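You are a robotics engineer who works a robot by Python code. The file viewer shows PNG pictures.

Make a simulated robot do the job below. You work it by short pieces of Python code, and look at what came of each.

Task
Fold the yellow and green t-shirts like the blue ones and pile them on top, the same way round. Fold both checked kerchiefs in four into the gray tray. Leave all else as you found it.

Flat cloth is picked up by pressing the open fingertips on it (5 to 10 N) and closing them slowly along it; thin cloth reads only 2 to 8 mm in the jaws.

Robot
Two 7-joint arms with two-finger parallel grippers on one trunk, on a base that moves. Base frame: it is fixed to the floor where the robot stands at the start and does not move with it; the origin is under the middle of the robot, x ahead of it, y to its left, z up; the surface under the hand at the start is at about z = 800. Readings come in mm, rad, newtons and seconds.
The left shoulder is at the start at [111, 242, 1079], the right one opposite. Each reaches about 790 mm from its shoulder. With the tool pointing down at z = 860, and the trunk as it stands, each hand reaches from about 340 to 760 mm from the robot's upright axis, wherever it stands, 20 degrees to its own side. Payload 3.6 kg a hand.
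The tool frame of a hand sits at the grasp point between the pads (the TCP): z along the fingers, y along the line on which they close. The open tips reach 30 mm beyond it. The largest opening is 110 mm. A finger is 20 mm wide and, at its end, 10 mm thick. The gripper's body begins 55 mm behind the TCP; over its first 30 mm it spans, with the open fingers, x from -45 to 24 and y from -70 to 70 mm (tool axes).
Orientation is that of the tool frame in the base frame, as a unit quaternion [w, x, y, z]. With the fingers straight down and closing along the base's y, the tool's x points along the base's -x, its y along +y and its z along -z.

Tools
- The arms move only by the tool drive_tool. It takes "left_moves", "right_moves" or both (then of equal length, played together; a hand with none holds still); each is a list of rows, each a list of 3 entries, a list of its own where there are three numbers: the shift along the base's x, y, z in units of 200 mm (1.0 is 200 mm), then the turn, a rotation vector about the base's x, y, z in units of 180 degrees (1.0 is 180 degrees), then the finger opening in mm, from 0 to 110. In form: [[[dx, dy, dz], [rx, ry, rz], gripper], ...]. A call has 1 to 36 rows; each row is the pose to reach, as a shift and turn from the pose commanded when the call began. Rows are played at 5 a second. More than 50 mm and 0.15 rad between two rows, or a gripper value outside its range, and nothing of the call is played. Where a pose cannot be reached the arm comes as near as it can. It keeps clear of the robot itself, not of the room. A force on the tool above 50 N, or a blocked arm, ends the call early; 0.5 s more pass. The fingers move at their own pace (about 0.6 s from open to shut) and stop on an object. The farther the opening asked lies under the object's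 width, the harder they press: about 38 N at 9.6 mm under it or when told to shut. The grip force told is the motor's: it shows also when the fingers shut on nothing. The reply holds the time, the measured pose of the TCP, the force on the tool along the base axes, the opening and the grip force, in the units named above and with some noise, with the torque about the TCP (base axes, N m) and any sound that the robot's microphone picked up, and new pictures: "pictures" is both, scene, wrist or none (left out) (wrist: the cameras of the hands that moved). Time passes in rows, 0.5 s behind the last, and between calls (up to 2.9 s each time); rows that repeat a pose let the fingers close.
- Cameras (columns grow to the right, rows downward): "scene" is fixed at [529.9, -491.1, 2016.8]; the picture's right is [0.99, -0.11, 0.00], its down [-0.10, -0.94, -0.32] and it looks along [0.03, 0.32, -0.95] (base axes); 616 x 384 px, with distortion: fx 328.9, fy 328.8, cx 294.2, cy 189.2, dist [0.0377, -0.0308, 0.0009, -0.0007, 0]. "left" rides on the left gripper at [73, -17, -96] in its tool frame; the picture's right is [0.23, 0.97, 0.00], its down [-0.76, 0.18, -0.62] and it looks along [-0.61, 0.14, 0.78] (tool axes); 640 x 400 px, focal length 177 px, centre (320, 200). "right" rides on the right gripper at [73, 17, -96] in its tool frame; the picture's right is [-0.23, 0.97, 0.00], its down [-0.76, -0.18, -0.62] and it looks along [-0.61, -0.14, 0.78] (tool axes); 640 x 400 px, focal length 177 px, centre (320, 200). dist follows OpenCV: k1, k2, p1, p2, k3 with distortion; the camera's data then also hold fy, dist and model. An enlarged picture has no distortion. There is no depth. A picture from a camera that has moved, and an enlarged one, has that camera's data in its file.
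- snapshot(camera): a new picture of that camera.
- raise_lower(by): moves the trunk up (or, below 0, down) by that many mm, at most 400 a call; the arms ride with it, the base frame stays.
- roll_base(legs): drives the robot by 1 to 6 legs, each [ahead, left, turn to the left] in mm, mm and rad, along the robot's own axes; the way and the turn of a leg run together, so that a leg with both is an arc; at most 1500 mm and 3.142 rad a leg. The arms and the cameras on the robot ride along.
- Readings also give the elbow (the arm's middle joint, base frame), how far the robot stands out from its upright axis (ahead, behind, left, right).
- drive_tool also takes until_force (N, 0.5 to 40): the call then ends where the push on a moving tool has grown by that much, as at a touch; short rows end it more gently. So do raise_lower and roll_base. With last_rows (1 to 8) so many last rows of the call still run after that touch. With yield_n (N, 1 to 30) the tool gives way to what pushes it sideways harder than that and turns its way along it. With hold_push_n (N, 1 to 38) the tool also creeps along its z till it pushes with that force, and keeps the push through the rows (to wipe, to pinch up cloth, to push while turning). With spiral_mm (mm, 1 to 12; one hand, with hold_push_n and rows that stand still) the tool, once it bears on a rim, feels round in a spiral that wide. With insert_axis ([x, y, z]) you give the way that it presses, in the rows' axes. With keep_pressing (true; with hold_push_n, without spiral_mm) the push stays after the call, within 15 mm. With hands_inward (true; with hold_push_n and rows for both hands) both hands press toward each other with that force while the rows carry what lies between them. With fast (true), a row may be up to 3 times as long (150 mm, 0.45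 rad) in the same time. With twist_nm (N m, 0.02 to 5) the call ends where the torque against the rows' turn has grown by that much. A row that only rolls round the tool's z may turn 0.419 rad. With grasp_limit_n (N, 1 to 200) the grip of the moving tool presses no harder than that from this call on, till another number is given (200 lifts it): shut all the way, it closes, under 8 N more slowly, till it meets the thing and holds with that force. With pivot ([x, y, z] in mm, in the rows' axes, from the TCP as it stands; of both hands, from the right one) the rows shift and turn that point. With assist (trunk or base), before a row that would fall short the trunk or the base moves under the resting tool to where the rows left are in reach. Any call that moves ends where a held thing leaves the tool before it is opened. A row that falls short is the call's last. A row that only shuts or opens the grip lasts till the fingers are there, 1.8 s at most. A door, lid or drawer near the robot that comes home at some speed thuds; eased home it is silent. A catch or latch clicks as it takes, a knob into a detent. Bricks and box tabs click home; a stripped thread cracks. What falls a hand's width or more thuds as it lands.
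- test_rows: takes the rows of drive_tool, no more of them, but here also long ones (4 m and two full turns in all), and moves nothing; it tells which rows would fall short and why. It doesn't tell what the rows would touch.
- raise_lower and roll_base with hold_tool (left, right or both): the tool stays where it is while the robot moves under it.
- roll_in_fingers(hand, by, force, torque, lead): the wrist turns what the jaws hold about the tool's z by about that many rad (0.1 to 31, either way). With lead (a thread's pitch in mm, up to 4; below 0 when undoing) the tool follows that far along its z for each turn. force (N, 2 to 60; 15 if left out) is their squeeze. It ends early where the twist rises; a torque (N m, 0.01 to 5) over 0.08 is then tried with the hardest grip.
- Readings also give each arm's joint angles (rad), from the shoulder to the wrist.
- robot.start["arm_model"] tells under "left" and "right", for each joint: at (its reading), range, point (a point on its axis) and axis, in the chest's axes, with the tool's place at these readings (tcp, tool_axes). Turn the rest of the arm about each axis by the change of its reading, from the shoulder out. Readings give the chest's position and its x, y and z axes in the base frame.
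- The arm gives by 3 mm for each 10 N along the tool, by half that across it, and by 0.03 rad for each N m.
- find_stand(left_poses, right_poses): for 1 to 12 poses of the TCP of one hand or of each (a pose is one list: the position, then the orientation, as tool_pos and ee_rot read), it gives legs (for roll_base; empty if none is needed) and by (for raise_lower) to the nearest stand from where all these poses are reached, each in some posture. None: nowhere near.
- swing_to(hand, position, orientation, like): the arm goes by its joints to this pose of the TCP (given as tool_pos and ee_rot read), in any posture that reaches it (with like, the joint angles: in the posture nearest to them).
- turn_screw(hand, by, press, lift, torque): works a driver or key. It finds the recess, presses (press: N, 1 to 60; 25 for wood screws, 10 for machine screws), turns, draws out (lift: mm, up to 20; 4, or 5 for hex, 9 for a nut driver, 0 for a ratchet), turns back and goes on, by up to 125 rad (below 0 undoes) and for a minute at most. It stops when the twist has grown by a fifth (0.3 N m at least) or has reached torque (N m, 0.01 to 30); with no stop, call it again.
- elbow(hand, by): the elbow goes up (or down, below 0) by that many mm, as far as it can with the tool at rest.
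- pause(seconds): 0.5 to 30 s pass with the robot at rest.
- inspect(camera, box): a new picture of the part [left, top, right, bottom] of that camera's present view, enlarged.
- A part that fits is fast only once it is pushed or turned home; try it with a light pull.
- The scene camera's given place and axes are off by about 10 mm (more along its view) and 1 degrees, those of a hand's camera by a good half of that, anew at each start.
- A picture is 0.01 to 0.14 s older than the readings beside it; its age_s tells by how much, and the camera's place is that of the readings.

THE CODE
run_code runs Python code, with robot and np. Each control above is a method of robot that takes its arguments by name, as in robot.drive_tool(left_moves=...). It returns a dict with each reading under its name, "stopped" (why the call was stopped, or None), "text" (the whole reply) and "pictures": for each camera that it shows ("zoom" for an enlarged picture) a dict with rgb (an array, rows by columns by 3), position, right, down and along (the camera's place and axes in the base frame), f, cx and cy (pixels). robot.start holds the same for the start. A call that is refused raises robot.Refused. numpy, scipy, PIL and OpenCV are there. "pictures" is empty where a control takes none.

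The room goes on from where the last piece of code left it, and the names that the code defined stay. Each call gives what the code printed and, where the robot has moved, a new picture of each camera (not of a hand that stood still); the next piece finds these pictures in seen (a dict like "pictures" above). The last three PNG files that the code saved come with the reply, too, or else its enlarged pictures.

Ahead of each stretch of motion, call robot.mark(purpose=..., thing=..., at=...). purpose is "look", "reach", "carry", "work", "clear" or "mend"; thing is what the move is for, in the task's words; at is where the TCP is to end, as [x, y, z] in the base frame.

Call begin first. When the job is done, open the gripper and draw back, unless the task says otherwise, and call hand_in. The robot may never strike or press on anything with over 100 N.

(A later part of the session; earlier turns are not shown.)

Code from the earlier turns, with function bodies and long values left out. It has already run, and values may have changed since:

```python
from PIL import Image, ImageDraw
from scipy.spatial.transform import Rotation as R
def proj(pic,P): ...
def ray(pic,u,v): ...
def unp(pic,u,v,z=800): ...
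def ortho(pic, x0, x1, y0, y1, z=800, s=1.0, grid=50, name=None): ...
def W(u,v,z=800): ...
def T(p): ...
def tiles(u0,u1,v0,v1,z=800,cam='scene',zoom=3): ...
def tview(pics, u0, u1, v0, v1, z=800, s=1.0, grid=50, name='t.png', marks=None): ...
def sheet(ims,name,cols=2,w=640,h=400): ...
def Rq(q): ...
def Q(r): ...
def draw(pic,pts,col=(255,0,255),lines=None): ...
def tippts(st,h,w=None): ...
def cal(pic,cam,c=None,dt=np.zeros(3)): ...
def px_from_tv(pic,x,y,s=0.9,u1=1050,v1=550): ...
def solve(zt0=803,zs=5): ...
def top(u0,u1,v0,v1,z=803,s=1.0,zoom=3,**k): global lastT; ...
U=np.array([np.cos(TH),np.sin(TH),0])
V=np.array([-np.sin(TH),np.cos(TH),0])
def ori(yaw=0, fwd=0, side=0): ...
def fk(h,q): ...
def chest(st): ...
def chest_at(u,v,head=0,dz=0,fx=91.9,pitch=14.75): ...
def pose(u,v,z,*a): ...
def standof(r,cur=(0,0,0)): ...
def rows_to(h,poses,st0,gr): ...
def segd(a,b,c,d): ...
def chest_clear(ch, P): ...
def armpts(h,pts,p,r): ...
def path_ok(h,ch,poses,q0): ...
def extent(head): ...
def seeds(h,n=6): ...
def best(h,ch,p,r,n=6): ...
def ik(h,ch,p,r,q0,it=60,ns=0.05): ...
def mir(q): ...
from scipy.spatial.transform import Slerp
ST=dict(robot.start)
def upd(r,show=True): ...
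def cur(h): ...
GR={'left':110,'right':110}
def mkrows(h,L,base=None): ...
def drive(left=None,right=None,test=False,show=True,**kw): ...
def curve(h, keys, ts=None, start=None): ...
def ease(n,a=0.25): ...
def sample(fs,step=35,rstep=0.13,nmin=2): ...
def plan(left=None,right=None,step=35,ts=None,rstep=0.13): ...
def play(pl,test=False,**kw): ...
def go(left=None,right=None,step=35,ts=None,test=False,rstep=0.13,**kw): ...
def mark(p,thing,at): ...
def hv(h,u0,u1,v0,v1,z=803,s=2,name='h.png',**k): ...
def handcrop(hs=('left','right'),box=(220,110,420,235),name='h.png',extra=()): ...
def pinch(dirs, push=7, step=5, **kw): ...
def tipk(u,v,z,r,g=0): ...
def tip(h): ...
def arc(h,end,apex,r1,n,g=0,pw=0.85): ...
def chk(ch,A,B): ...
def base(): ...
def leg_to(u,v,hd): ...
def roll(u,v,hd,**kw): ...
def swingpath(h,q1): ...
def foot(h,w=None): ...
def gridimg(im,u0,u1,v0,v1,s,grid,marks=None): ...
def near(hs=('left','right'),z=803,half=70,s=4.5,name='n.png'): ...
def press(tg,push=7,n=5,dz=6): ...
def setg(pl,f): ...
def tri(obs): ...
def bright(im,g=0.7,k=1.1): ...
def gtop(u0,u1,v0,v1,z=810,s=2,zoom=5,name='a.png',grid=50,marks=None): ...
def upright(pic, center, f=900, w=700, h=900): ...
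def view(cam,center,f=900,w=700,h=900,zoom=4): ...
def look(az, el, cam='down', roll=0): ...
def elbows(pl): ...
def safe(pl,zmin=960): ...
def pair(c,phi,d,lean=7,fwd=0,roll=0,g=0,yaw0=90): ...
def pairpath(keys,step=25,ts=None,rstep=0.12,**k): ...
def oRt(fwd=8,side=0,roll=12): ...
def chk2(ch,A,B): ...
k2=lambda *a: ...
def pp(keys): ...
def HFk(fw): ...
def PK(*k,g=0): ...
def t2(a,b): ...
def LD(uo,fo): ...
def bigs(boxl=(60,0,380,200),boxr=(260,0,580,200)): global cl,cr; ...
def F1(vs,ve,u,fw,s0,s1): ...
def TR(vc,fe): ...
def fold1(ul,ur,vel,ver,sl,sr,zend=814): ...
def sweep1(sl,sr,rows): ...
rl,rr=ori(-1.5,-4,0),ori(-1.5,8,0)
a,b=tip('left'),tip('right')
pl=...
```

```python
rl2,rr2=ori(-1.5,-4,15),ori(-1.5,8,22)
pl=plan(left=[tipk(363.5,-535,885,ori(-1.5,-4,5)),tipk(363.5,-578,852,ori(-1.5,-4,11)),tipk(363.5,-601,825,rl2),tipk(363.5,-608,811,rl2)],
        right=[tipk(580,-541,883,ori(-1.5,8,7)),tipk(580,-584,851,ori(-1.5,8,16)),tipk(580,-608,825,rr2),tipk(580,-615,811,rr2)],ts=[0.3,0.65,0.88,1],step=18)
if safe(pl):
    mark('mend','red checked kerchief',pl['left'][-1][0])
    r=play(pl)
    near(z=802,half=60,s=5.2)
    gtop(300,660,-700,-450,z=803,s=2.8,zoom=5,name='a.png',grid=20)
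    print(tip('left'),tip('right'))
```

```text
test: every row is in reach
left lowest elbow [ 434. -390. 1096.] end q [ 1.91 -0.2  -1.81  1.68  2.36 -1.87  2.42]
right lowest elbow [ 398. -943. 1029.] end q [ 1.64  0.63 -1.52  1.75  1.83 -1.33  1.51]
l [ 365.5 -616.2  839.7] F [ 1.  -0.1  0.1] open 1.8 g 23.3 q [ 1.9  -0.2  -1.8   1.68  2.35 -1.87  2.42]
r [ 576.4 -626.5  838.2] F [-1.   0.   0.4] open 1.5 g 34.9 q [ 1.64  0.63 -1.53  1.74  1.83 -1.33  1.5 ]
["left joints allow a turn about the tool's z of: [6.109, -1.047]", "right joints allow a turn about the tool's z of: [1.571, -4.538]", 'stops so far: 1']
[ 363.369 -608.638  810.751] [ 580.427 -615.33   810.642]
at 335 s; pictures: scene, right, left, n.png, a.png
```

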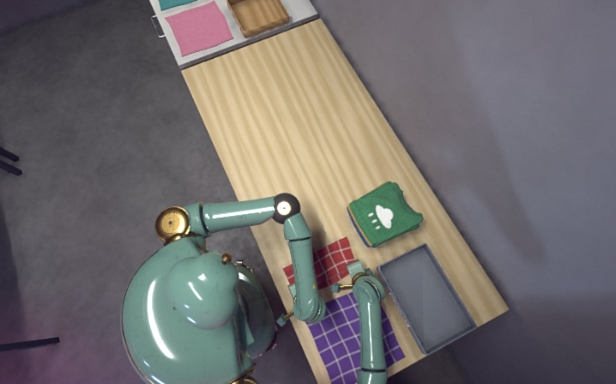

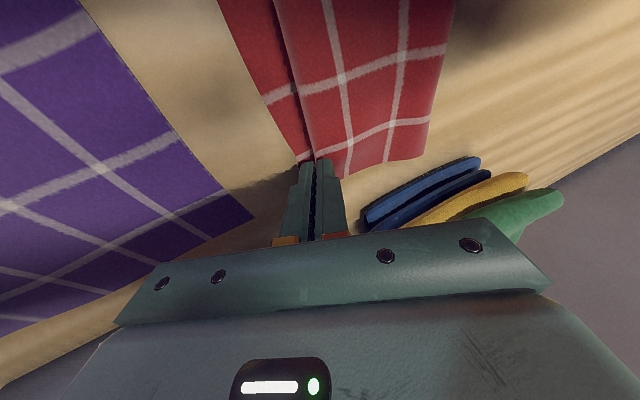

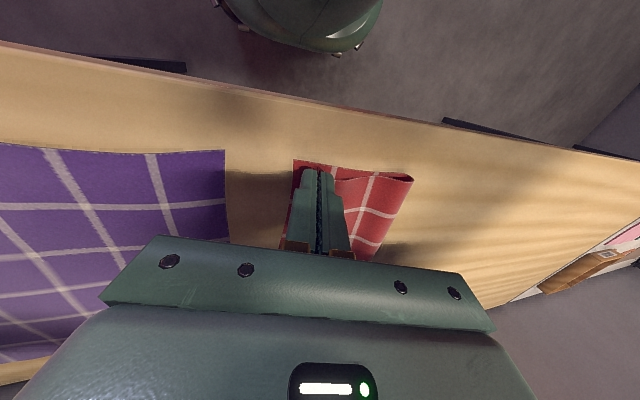

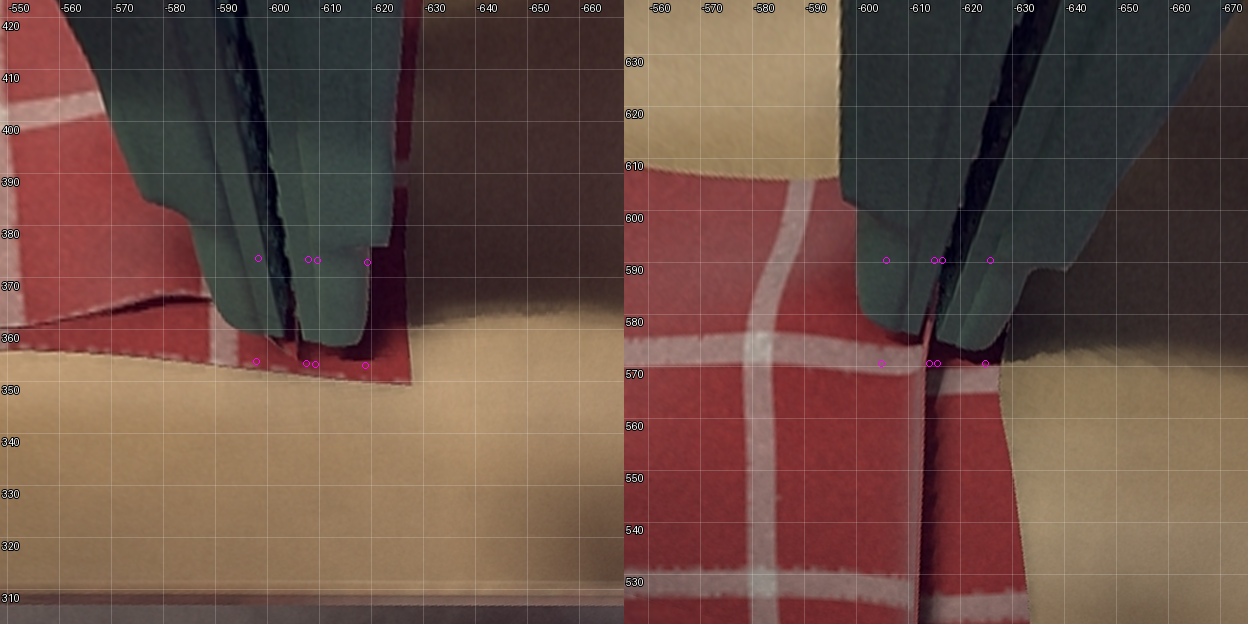

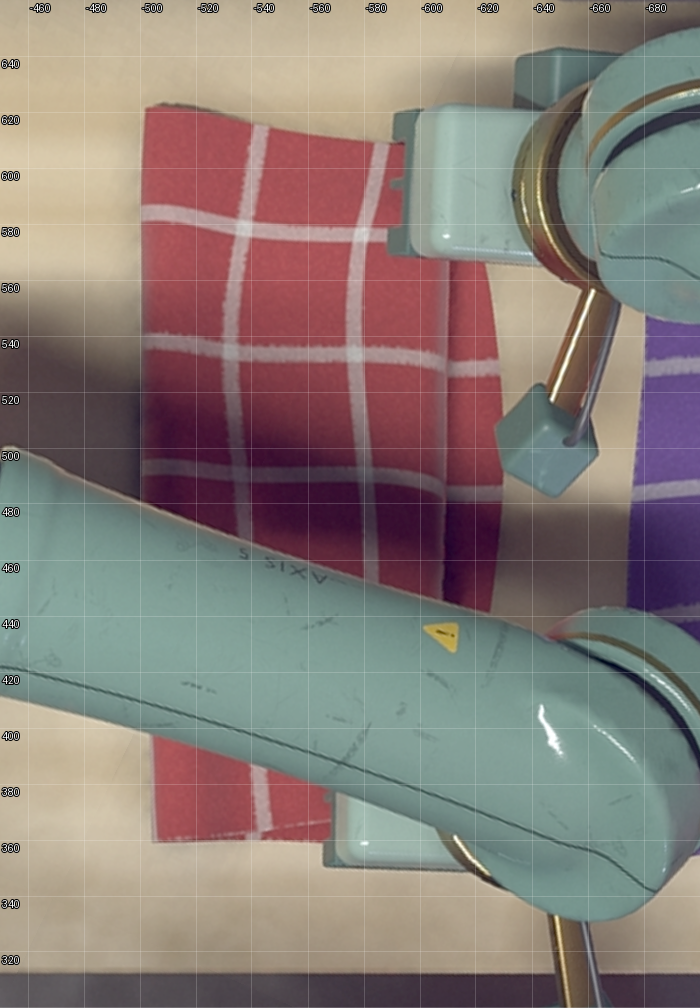

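```python
def sweep2(s0s,rows,dvs=(0,0)):
    out={}
    for h,fw,s0,d0 in(('left',-4,s0s[0],dvs[0]),('right',8,s0s[1],dvs[1])):
        t=tip(h); L=[]
        for dv,zf,fr,g in rows:
            s=5+(s0-5)*fr; r_=ori(-1.5,fw,s); y=r_.apply([0,1,0]); y=y*np.sign(y@V)
            p=W(t[0],t[1]+1+dv+d0,zf)-y*max(g,2)/2
            L.append((p-r_.apply([0,0,30]),r_,g))
        out[h]=L
    return out
s_=sweep2((15,22),[(0,812,1,0),(0,815,0.9,15),(0,815,0.7,15),(-3,814,0.5,15),(-9,816,0.3,15),(-14,828,0.1,16)],(0,-4))
HP=PK(603,-568,830,-5,52,10,0,g=22)
fl=curve('left',[tipk(385,-612,868,ori(-14,-3,3),18),tipk(490,-535,885,ori(-55,0,-4),22),tipk(590,-512,858,ori(-88,0,-9),22),HP['left']],ts=[0.18,0.52,0.84,1],start=s_['left'][-1])
fr=curve('right',[tipk(585,-642,855,ori(14,7,6),18),tipk(595,-640,868,ori(52,3,8),22),tipk(598,-624,852,ori(80,0,10),22),HP['right']],ts=[0.18,0.52,0.84,1],start=s_['right'][-1])
o=sample([fl,fr],35,0.14)
pl={'left':s_['left']+o[0],'right':s_['right']+o[1]}
print(len(pl['left']))
if safe(pl):
    mark('clear','red checked kerchief',s_['left'][-1][0])
    r=drive(**{h:pl[h][:8] for h in pl},show=False)
    mark('reach','red checked kerchief',HP['left'][0])
    r=drive(**{h:pl[h][8:] for h in pl})
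    near(z=802,half=70,s=4.5)
    gtop(300,660,-700,-450,z=803,s=2.8,zoom=5,name='a.png',grid=20)
```

```text
24
test: every row is in reach
left lowest elbow [ 425. -270.  968.] end q [ 1.41  0.17 -1.    1.32  1.92 -2.2   0.08]
right lowest elbow [ 423. -890. 1027.] end q [ 1.63  0.44 -1.38  1.5   2.03 -1.81  0.12]
l [ 608.5 -511.6  859.2] F [-0.   0.2  0.1] open 20.8 g 0.0 q [ 1.43  0.18 -1.02  1.32  1.92 -2.18  0.08]
r [ 598.1 -625.3  859.8] F [ 0.3 -0.3  0. ] open 20.5 g 0.1 q [ 1.64  0.44 -1.39  1.5   2.03 -1.82  0.13]
["left joints allow a turn about the tool's z of: [3.316, -3.665]", "right joints allow a turn about the tool's z of: [3.491, -3.316]", 'stops so far: 1']
at 341 s; pictures: scene, right, left, n.png, a.png
```

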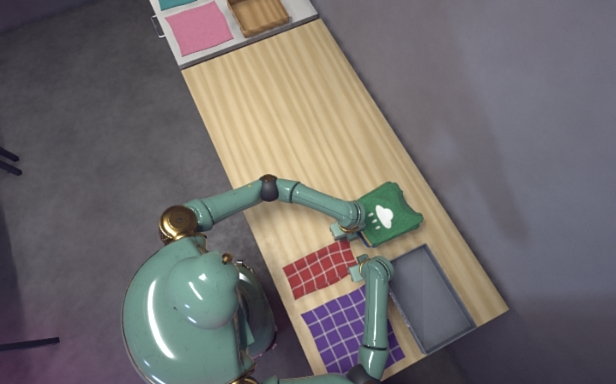

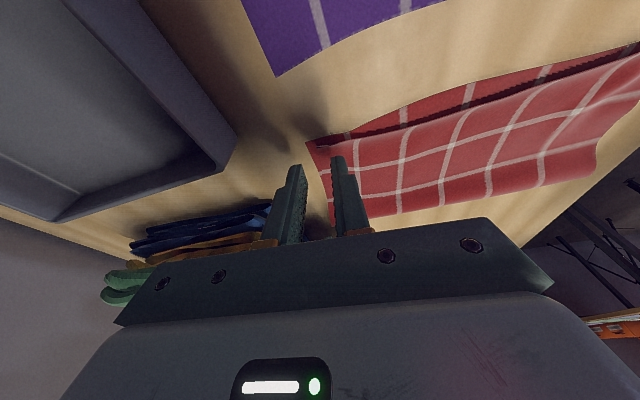

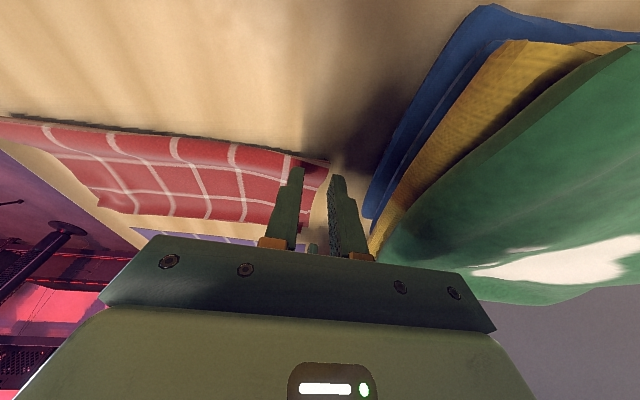

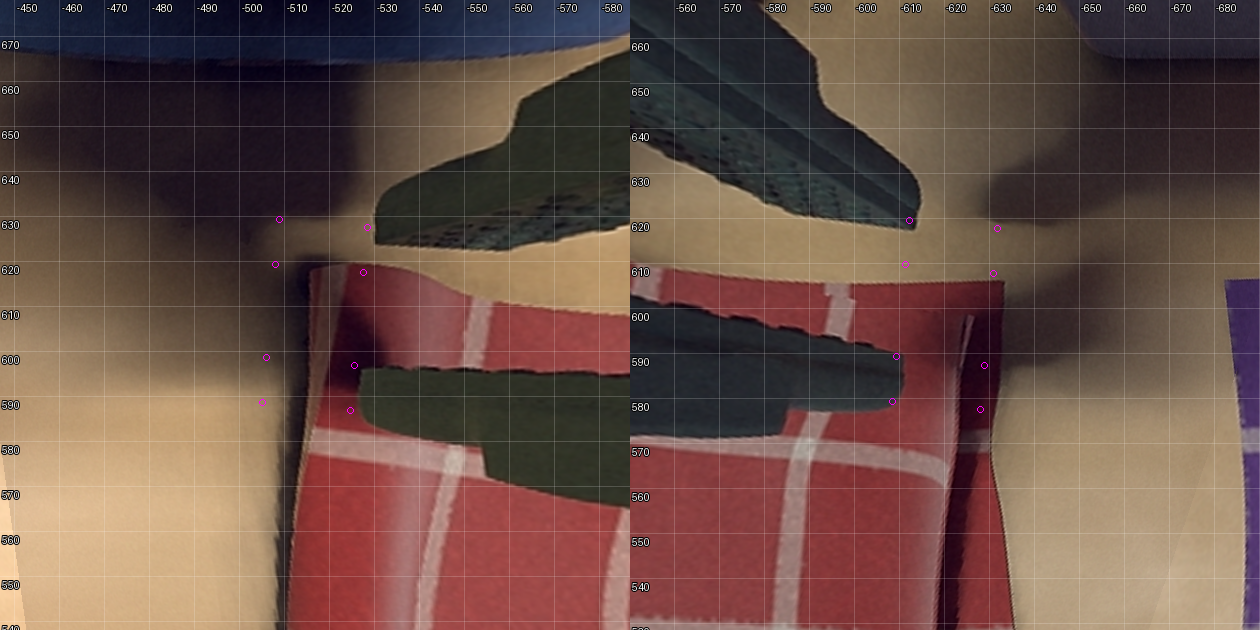

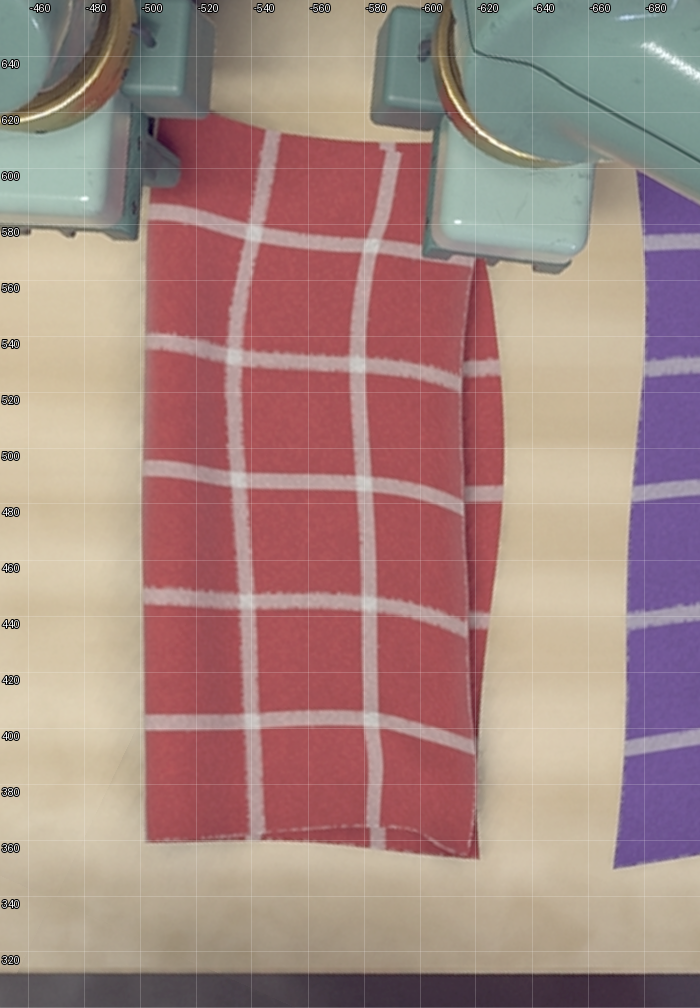

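```python
pl_=cal(robot.snapshot(camera='left')['pictures']['left'],'left')
p,r_=cur('left')
for px in ((158,235),(463,274),(99,301),(496,331)):
    d=r_.inv().apply(ray(pl_,*px)); o=r_.inv().apply(pl_['position']-p)
    print(px,(o+d*(-55-o[2])/d[2]).round(1),(o+d*(24-o[0])/d[0]).round(1))
pr_=cal(robot.snapshot(camera='right')['pictures']['right'],'right')
sc0=cal(robot.snapshot(camera='scene')['pictures']['scene'],'scene')
# green fold edge seen from the left camera: silhouette rays
for px in ((420,210),(450,175),(385,250)):
    d=ray(pl_,*px); o=pl_['position']; print([T(o+d*(z-o[2])/d[2]).round() for z in (875,885,895)])
bigs((330,100,640,300),(200,60,520,260))
```

```text
(158, 235) [ 22.  -55.5 -55. ] [ 24.  -54.1 -56.4]
(463, 274) [ 22.3  56.8 -55. ] [ 24.   54.5 -56.2]
(99, 301) [-37.7 -99.5 -55. ] [ 24.  -53.8 -75.2]
(496, 331) [-36.2 130.9 -55. ] [ 24.   52.4 -75. ]
[array([ 664., -488.,  875.]), array([ 653., -477.,  885.]), array([ 643., -466.,  895.])]
[array([ 663., -463.,  875.]), array([ 653., -456.,  885.]), array([ 643., -449.,  895.])]
[array([ 664., -537.,  875.]), array([ 654., -518.,  885.]), array([ 644., -499.,  895.])]
at 341 s; pictures: a.png, b.png
```

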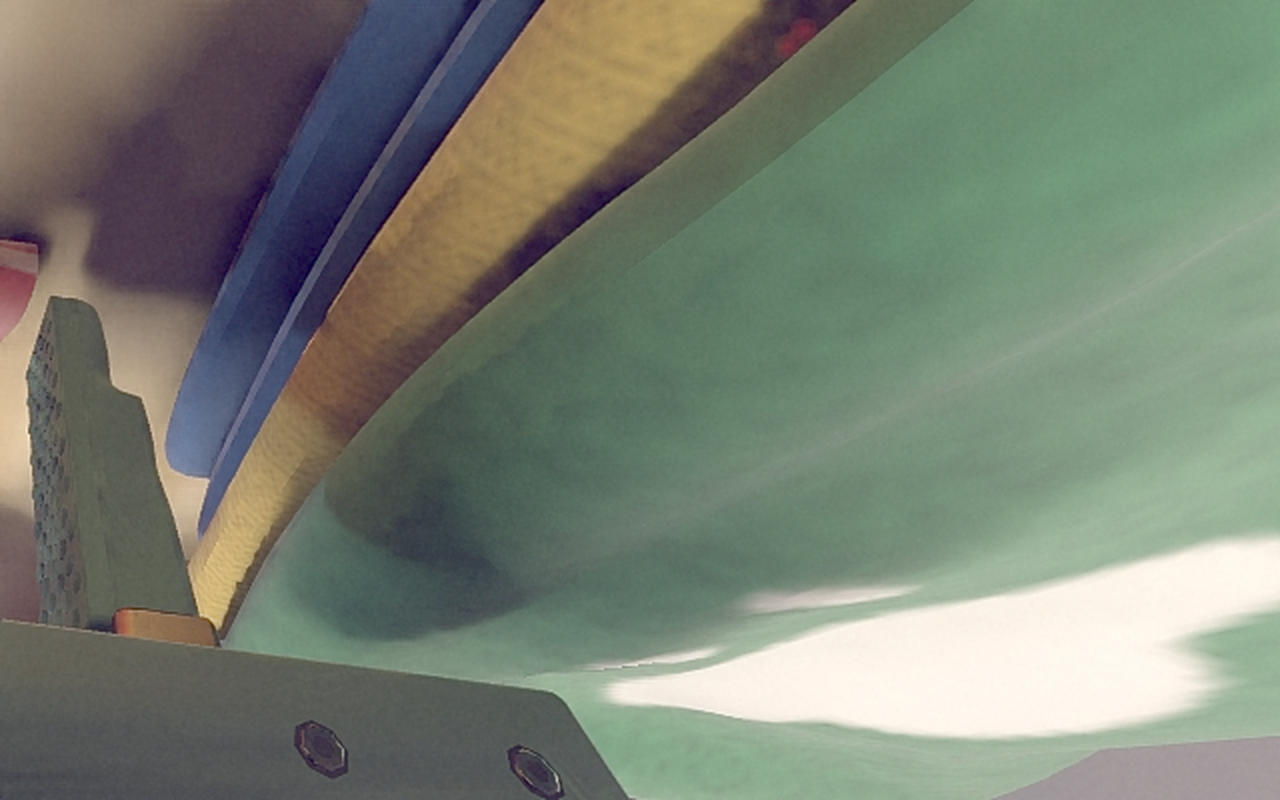

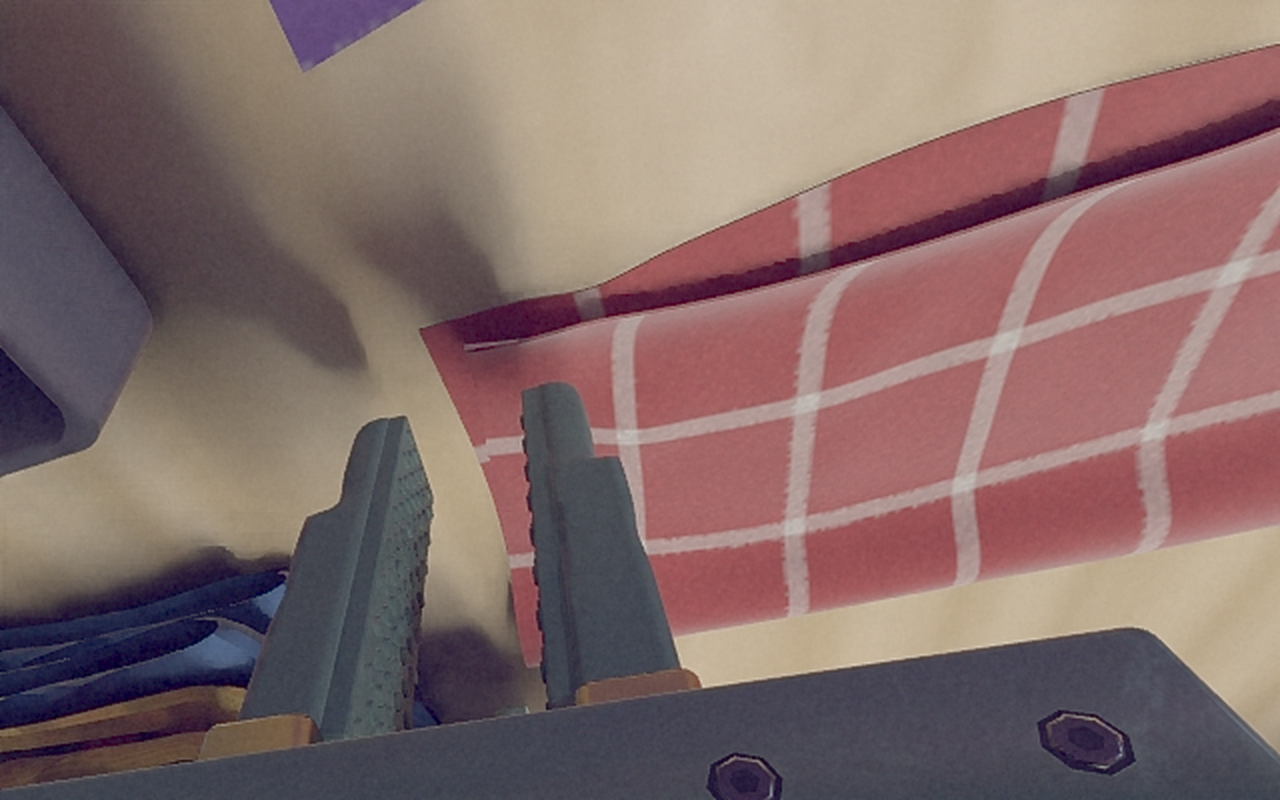

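```python
rl=PK(603,-568,830,-3,50,11,2.5)['left'][1]; rr=PK(603,-568,830,-2,50,11,0)['right'][1]
pl={'left':[tipk(607,-519,820,rl,30),tipk(607,-520,814,rl,30)],'right':[tipk(597,-620,820,rr,26),tipk(596,-620,814,rr,26)]}
t_={'left':pl['left']+[tipk(607,-520,800,rl,30),tipk(594,-520,800,rl,0)],'right':pl['right']+[tipk(596,-620,800,rr,26),tipk(585,-620,800,rr,0)]}
if safe(t_,940):
    mark('reach','red checked kerchief',W(606,-514,831))
    r=drive(**pl,show=False)
    r=press({'left':(607,-520,800,rl),'right':(596,-620,800,rr)},push=6)
    print(tip('left'),tip('right'))
    handcrop(name='g.png')
    mark('work','red checked kerchief',W(593,-514,831))
    r=pinch({'left':-U,'right':-U},push=6,step=4)
    print(tip('left'),tip('right'))
    handcrop()
```

```text
test: every row is in reach
left lowest elbow [ 413. -257.  943.] end q [ 1.33  0.21 -1.02  1.44  1.79 -2.1   0.1 ]
right lowest elbow [ 416. -898. 1005.] end q [ 1.55  0.47 -1.38  1.55  1.96 -1.76  0.06]
l [ 606.6 -515.7  831.2] F [-0.8  0.9  6.6] open 29.8 g 0.8 q [ 1.33  0.18 -0.98  1.36  1.78 -2.11  0.05]
r [ 595.5 -624.9  830.9] F [ 0.3 -1.   6.5] open 25.5 g 0.0 q [ 1.56  0.44 -1.37  1.5   1.96 -1.76  0.02]
["left joints allow a turn about the tool's z of: [2.967, -2.967]", "right joints allow a turn about the tool's z of: [3.665, -3.142]", 'stops so far: 1']
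[ 607.427 -521.573  801.797] [ 595.728 -619.13   801.457]
l [ 592.9 -516.   830.6] F [ 1.8 -0.4  5.6] open 1.8 g 35.5 q [ 1.31  0.21 -1.    1.44  1.78 -2.11  0.1 ]
r [ 585.4 -624.5  832.2] F [1.9 0.5 7.3] open 2.2 g 38.0 q [ 1.56  0.47 -1.37  1.55  1.96 -1.76  0.06]
["left joints allow a turn about the tool's z of: [3.142, -2.967]", "right joints allow a turn about the tool's z of: [3.665, -3.142]", 'stops so far: 1']
[ 594.018 -522.004  801.231] [ 585.757 -618.501  802.805]
at 345 s; pictures: scene, right, left, g.png, h.png
```

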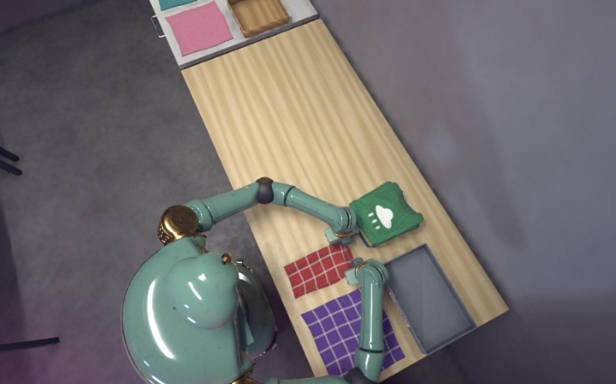

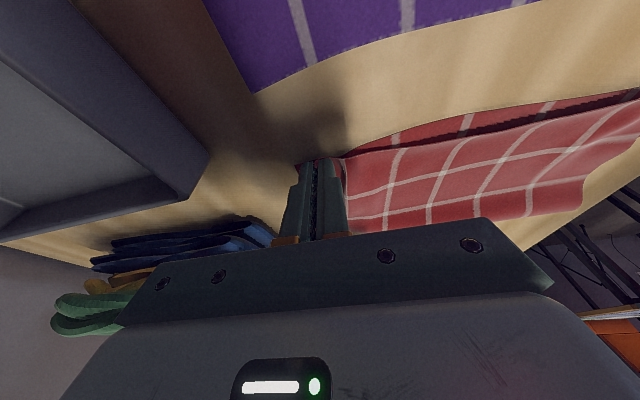

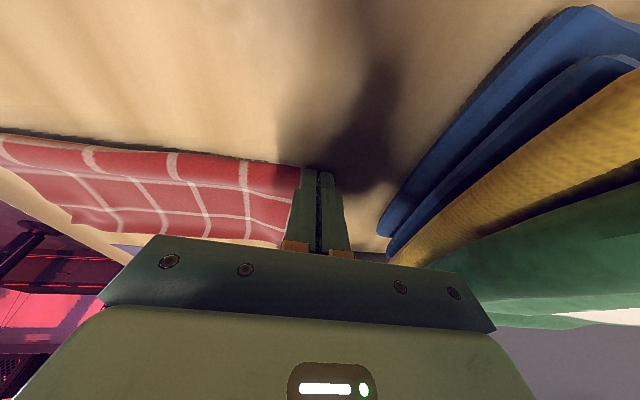

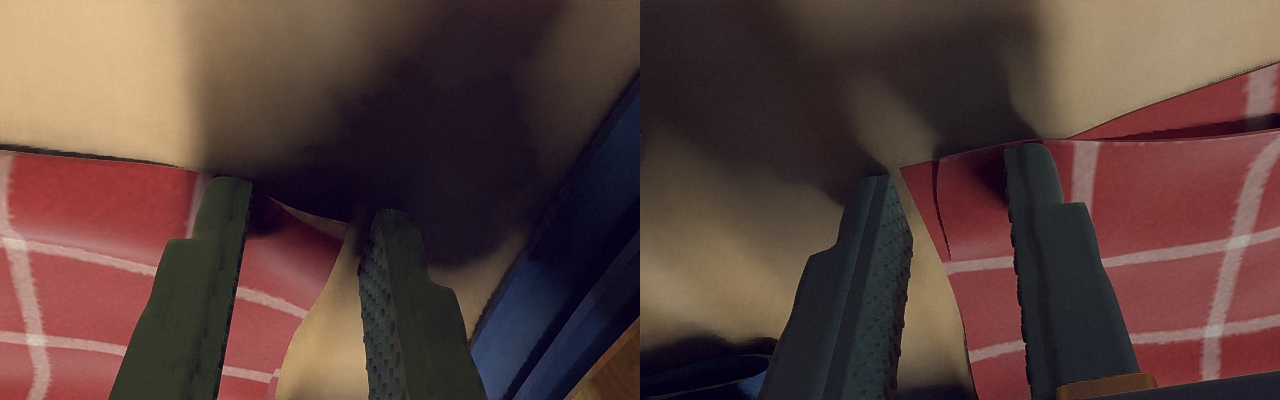

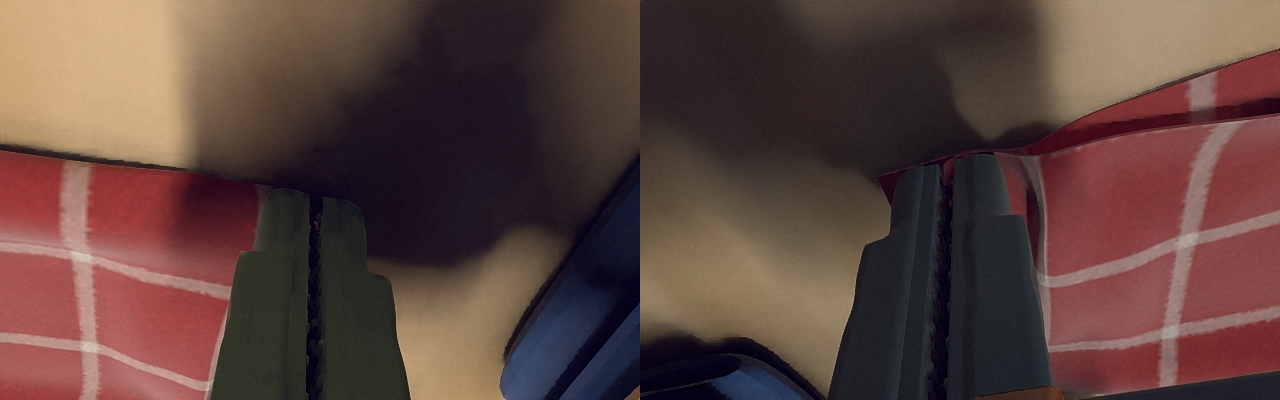

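```python
a,b=tip('left'),tip('right'); rl,rr=cur('left')[1],cur('right')[1]
mark('carry','red checked kerchief',W(585,-516,876))
r=drive(left=[tipk(a[0]-1,a[1],812,rl),tipk(a[0]-4,a[1],830,rl),tipk(a[0]-8,a[1],846,rl)],right=[tipk(b[0]-1,b[1],812,rr),tipk(b[0]-4,b[1],830,rr),tipk(b[0]-8,b[1],846,rr)])
handcrop(box=(200,90,440,240))
gtop(300,660,-700,-450,z=803,s=2.8,zoom=5,name='a.png',grid=20)
```

```text
l [ 585.2 -515.5  872.9] F [ 0.1 -0.3  0.3] open 1.8 g 35.1 q [ 1.41  0.23 -1.03  1.5   1.93 -2.18  0.22]
r [ 576.4 -624.8  872.3] F [ 0.1 -0.1  0.1] open 1.5 g 37.8 q [ 1.64  0.49 -1.38  1.62  2.06 -1.82  0.14]
["left joints allow a turn about the tool's z of: [3.491, -2.967]", "right joints allow a turn about the tool's z of: [3.665, -3.491]", 'stops so far: 1']
at 347 s; pictures: scene, right, left, h.png, a.png
```

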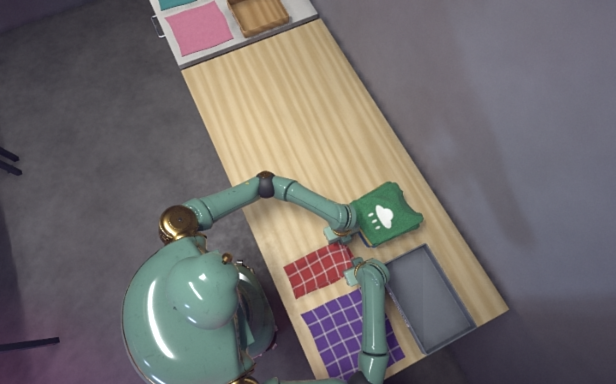

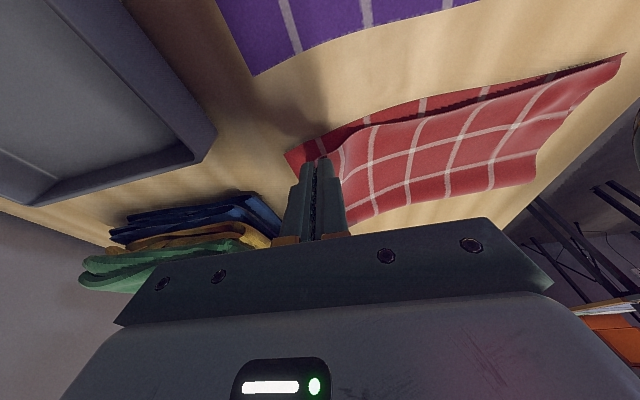

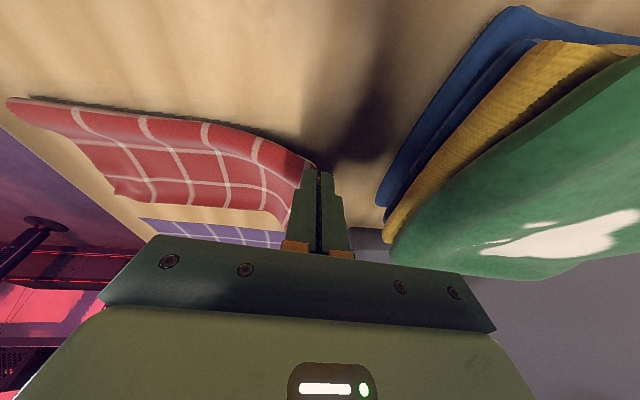

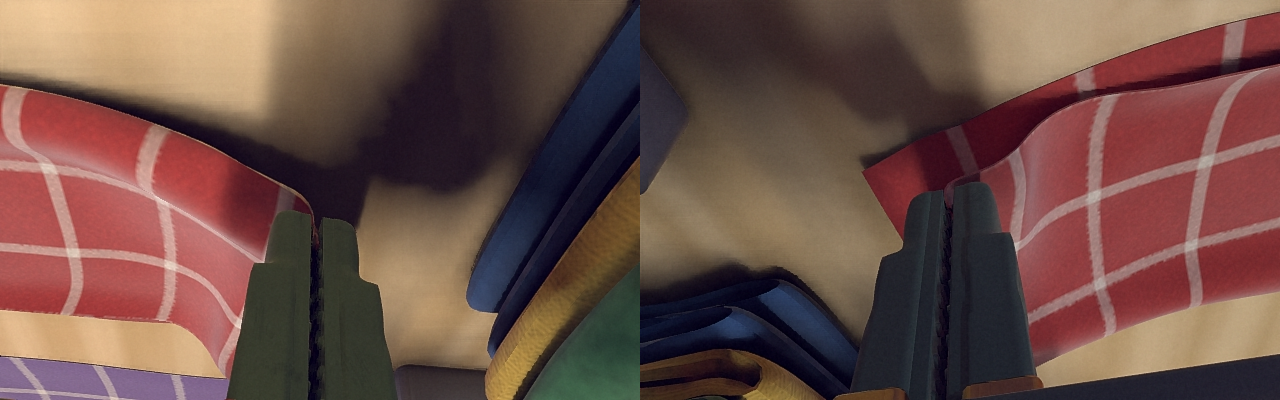

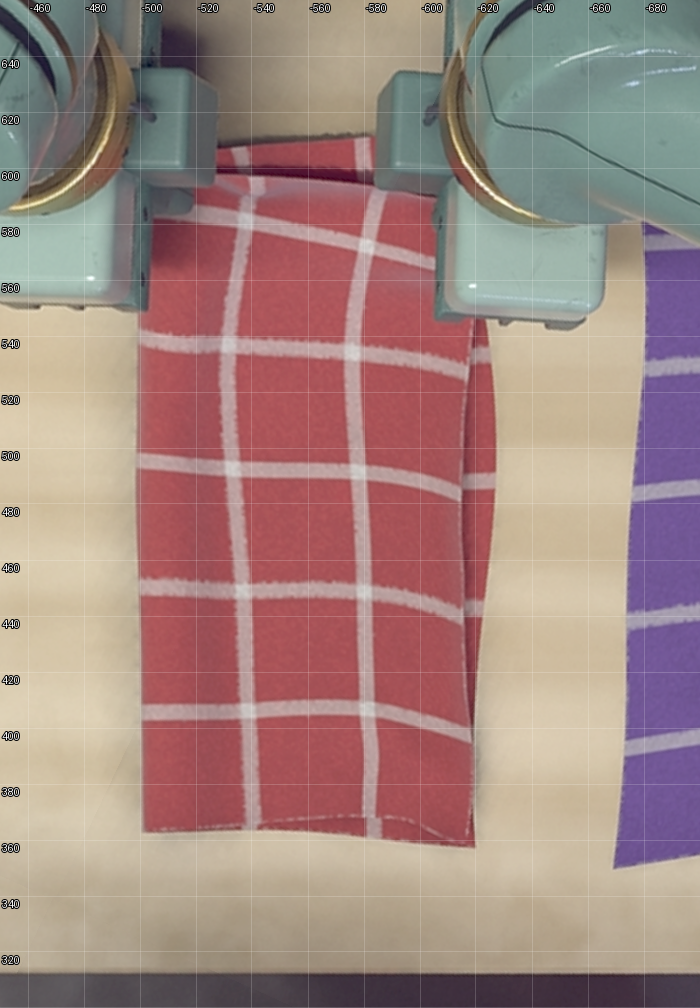

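```python
mark('mend','red checked kerchief',W(598,-622,846))
rr2=PK(603,-568,830,-2,50,5,-4)['right'][1]
sl=Slerp([0,1],R.concatenate([rr,rr2]))
pl={'left':[tipk(590,-522,828,rl),tipk(597,-522,814,rl),tipk(599,-522,811,rl),tipk(599,-522,811,rl),tipk(599,-522,811,rl),tipk(599,-522,811,rl)],
    'right':[tipk(586,-619,828,rr),tipk(596,-619,814,rr),tipk(600,-619,809,rr),tipk(600,-619,810,rr,16),tipk(601,-619,813,sl(0.5),28),tipk(602,-619,818,rr2,30)]}
if safe(pl,930):
    r=drive(**pl)
    near(z=801.5,half=45,s=7); handcrop(box=(230,110,400,216))
    print(tip('left'),tip('right'),ST['right_opening'])
```

```text
test: every row is in reach
left lowest elbow [ 416. -261.  948.] end q [ 1.34  0.2  -1.    1.42  1.81 -2.12  0.1 ]
right lowest elbow [ 420. -891. 1010.] end q [ 1.65  0.35 -1.43  1.35  2.11 -1.92  0.07]
l [ 597.9 -516.2  839.7] F [ 0.2 -0.4  0.2] open 1.8 g 36.0 q [ 1.34  0.21 -1.01  1.43  1.81 -2.11  0.1 ]
r [ 604.3 -621.9  847.9] F [ 0.2 -0.5  0.1] open 28.5 g 0.0 q [ 1.65  0.35 -1.43  1.35  2.11 -1.92  0.07]
["left joints allow a turn about the tool's z of: [3.142, -2.967]", "right joints allow a turn about the tool's z of: [3.491, -3.491]", 'stops so far: 1']
[ 599.154 -522.215  810.333] [ 602.42  -619.209  818.082] 28.5
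at 348 s; pictures: scene, right, left, n.png, h.png
```

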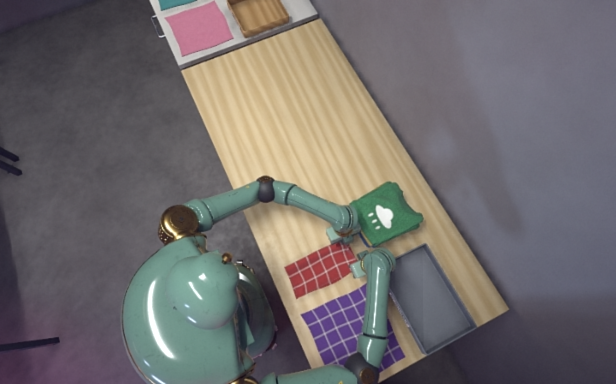

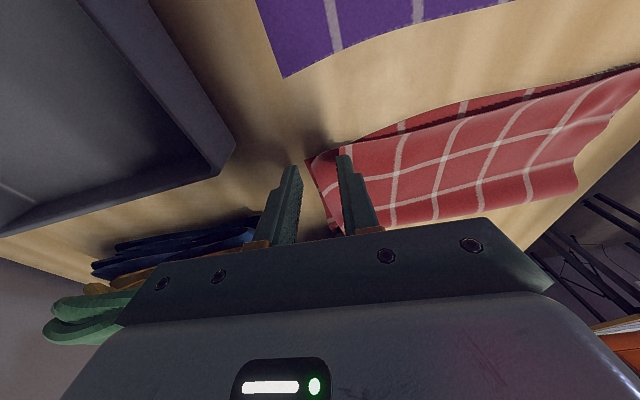

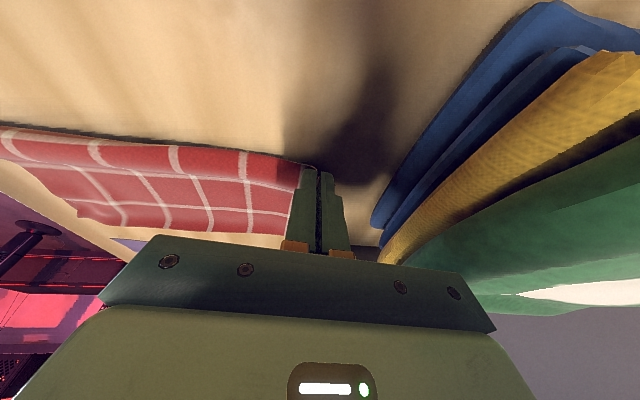

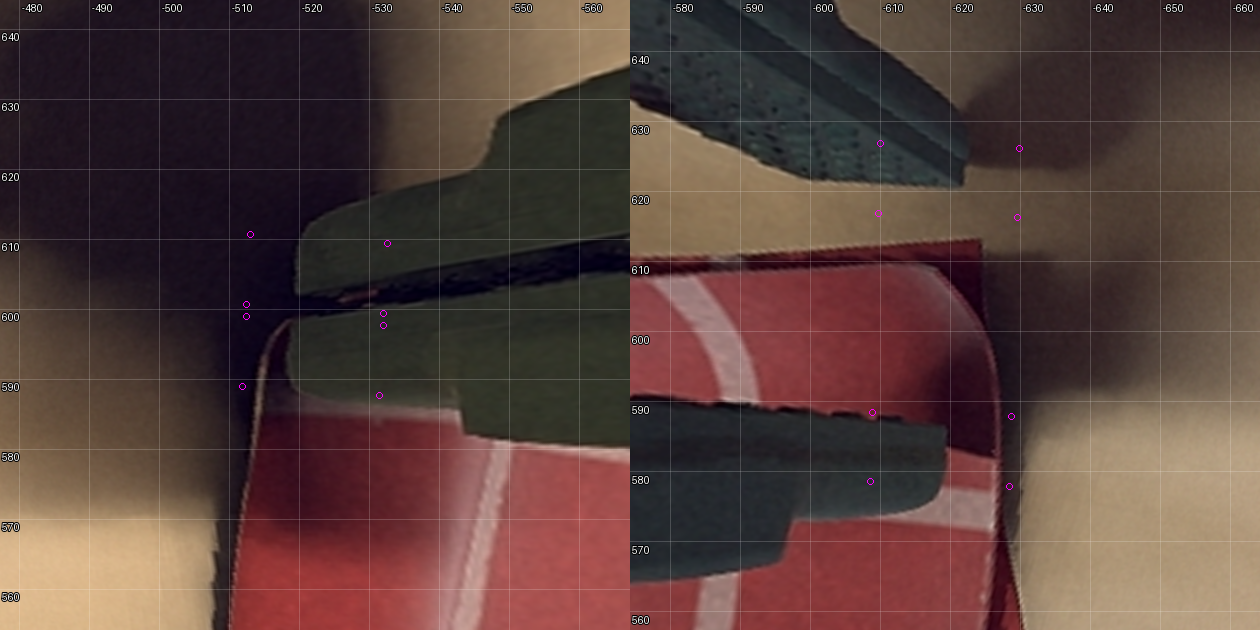

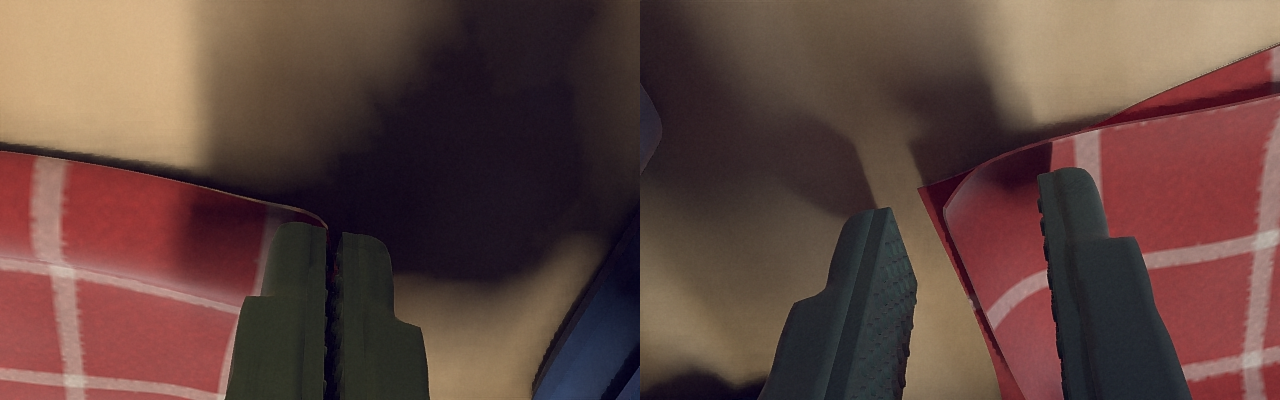

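```python
GR['right']=28.5
t_={'right':[tipk(602,-616,801,rr2,28.5),tipk(590,-616,801,rr2,0)]}
if safe(t_,930):
    mark('mend','red checked kerchief',W(592,-619,831))
    r=press({'right':(602,-616,800,rr2)},push=7)
    print(tip('right'))
    r=pinch({'right':-U},push=7,step=4)
    print(tip('left'),tip('right'))
    handcrop(box=(230,110,400,216))
```

```text
test: every row is in reach
right lowest elbow [ 430. -867. 1019.] end q [ 1.62  0.36 -1.44  1.4   2.07 -1.88  0.09]
l [ 597.5 -516.   839.7] F [ 0.3 -0.2  0. ] open 1.8 g 34.9 q [ 1.34  0.21 -1.01  1.43  1.8  -2.11  0.1 ]
r [ 603.3 -618.1  829.7] F [-0.4 -1.8  6.4] open 28.5 g 0.0 q [ 1.61  0.34 -1.43  1.34  2.06 -1.88  0.05]
["right joints allow a turn about the tool's z of: [3.491, -3.316]", 'stops so far: 1']
[ 601.509 -615.303  799.882]
l [ 597.5 -516.1  839.8] F [-0.1 -0.5  0. ] open 1.8 g 35.1 q [ 1.34  0.21 -1.01  1.43  1.81 -2.11  0.1 ]
r [ 591.8 -616.9  829.9] F [2.  0.2 7. ] open 1.8 g 23.3 q [ 1.61  0.36 -1.44  1.4   2.06 -1.88  0.09]
["right joints allow a turn about the tool's z of: [3.491, -3.316]", 'stops so far: 1']
[ 598.775 -522.085  810.433] [ 589.864 -614.179  800.088]
at 352 s; pictures: scene, right, h.png
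```

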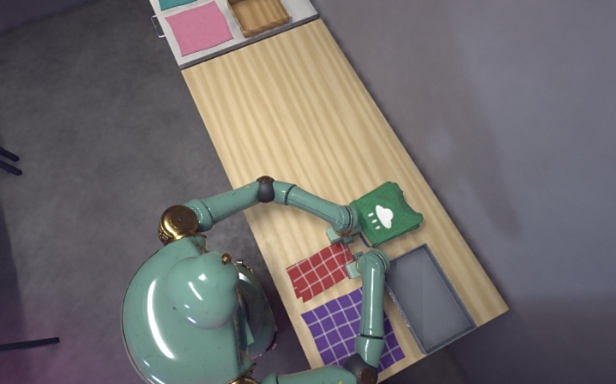

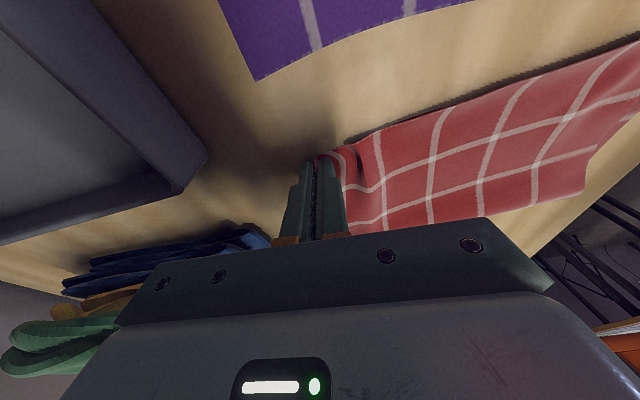

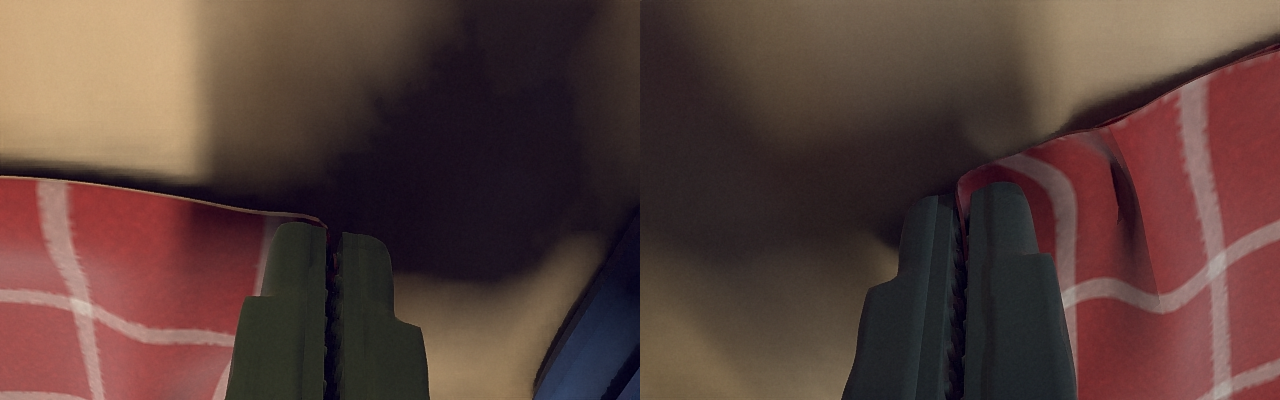

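```python
gtop(300,660,-700,-450,z=803,s=2.8,zoom=5,name='a.png',grid=20)
a=robot.inspect(camera='right',box=[285,110,413,190])['pictures']['zoom']
Image.fromarray(bright(a['rgb'],0.55,1.0)).resize((1280,800),Image.LANCZOS).save('b.png')
```

```text
at 352 s; pictures: a.png, b.png
```

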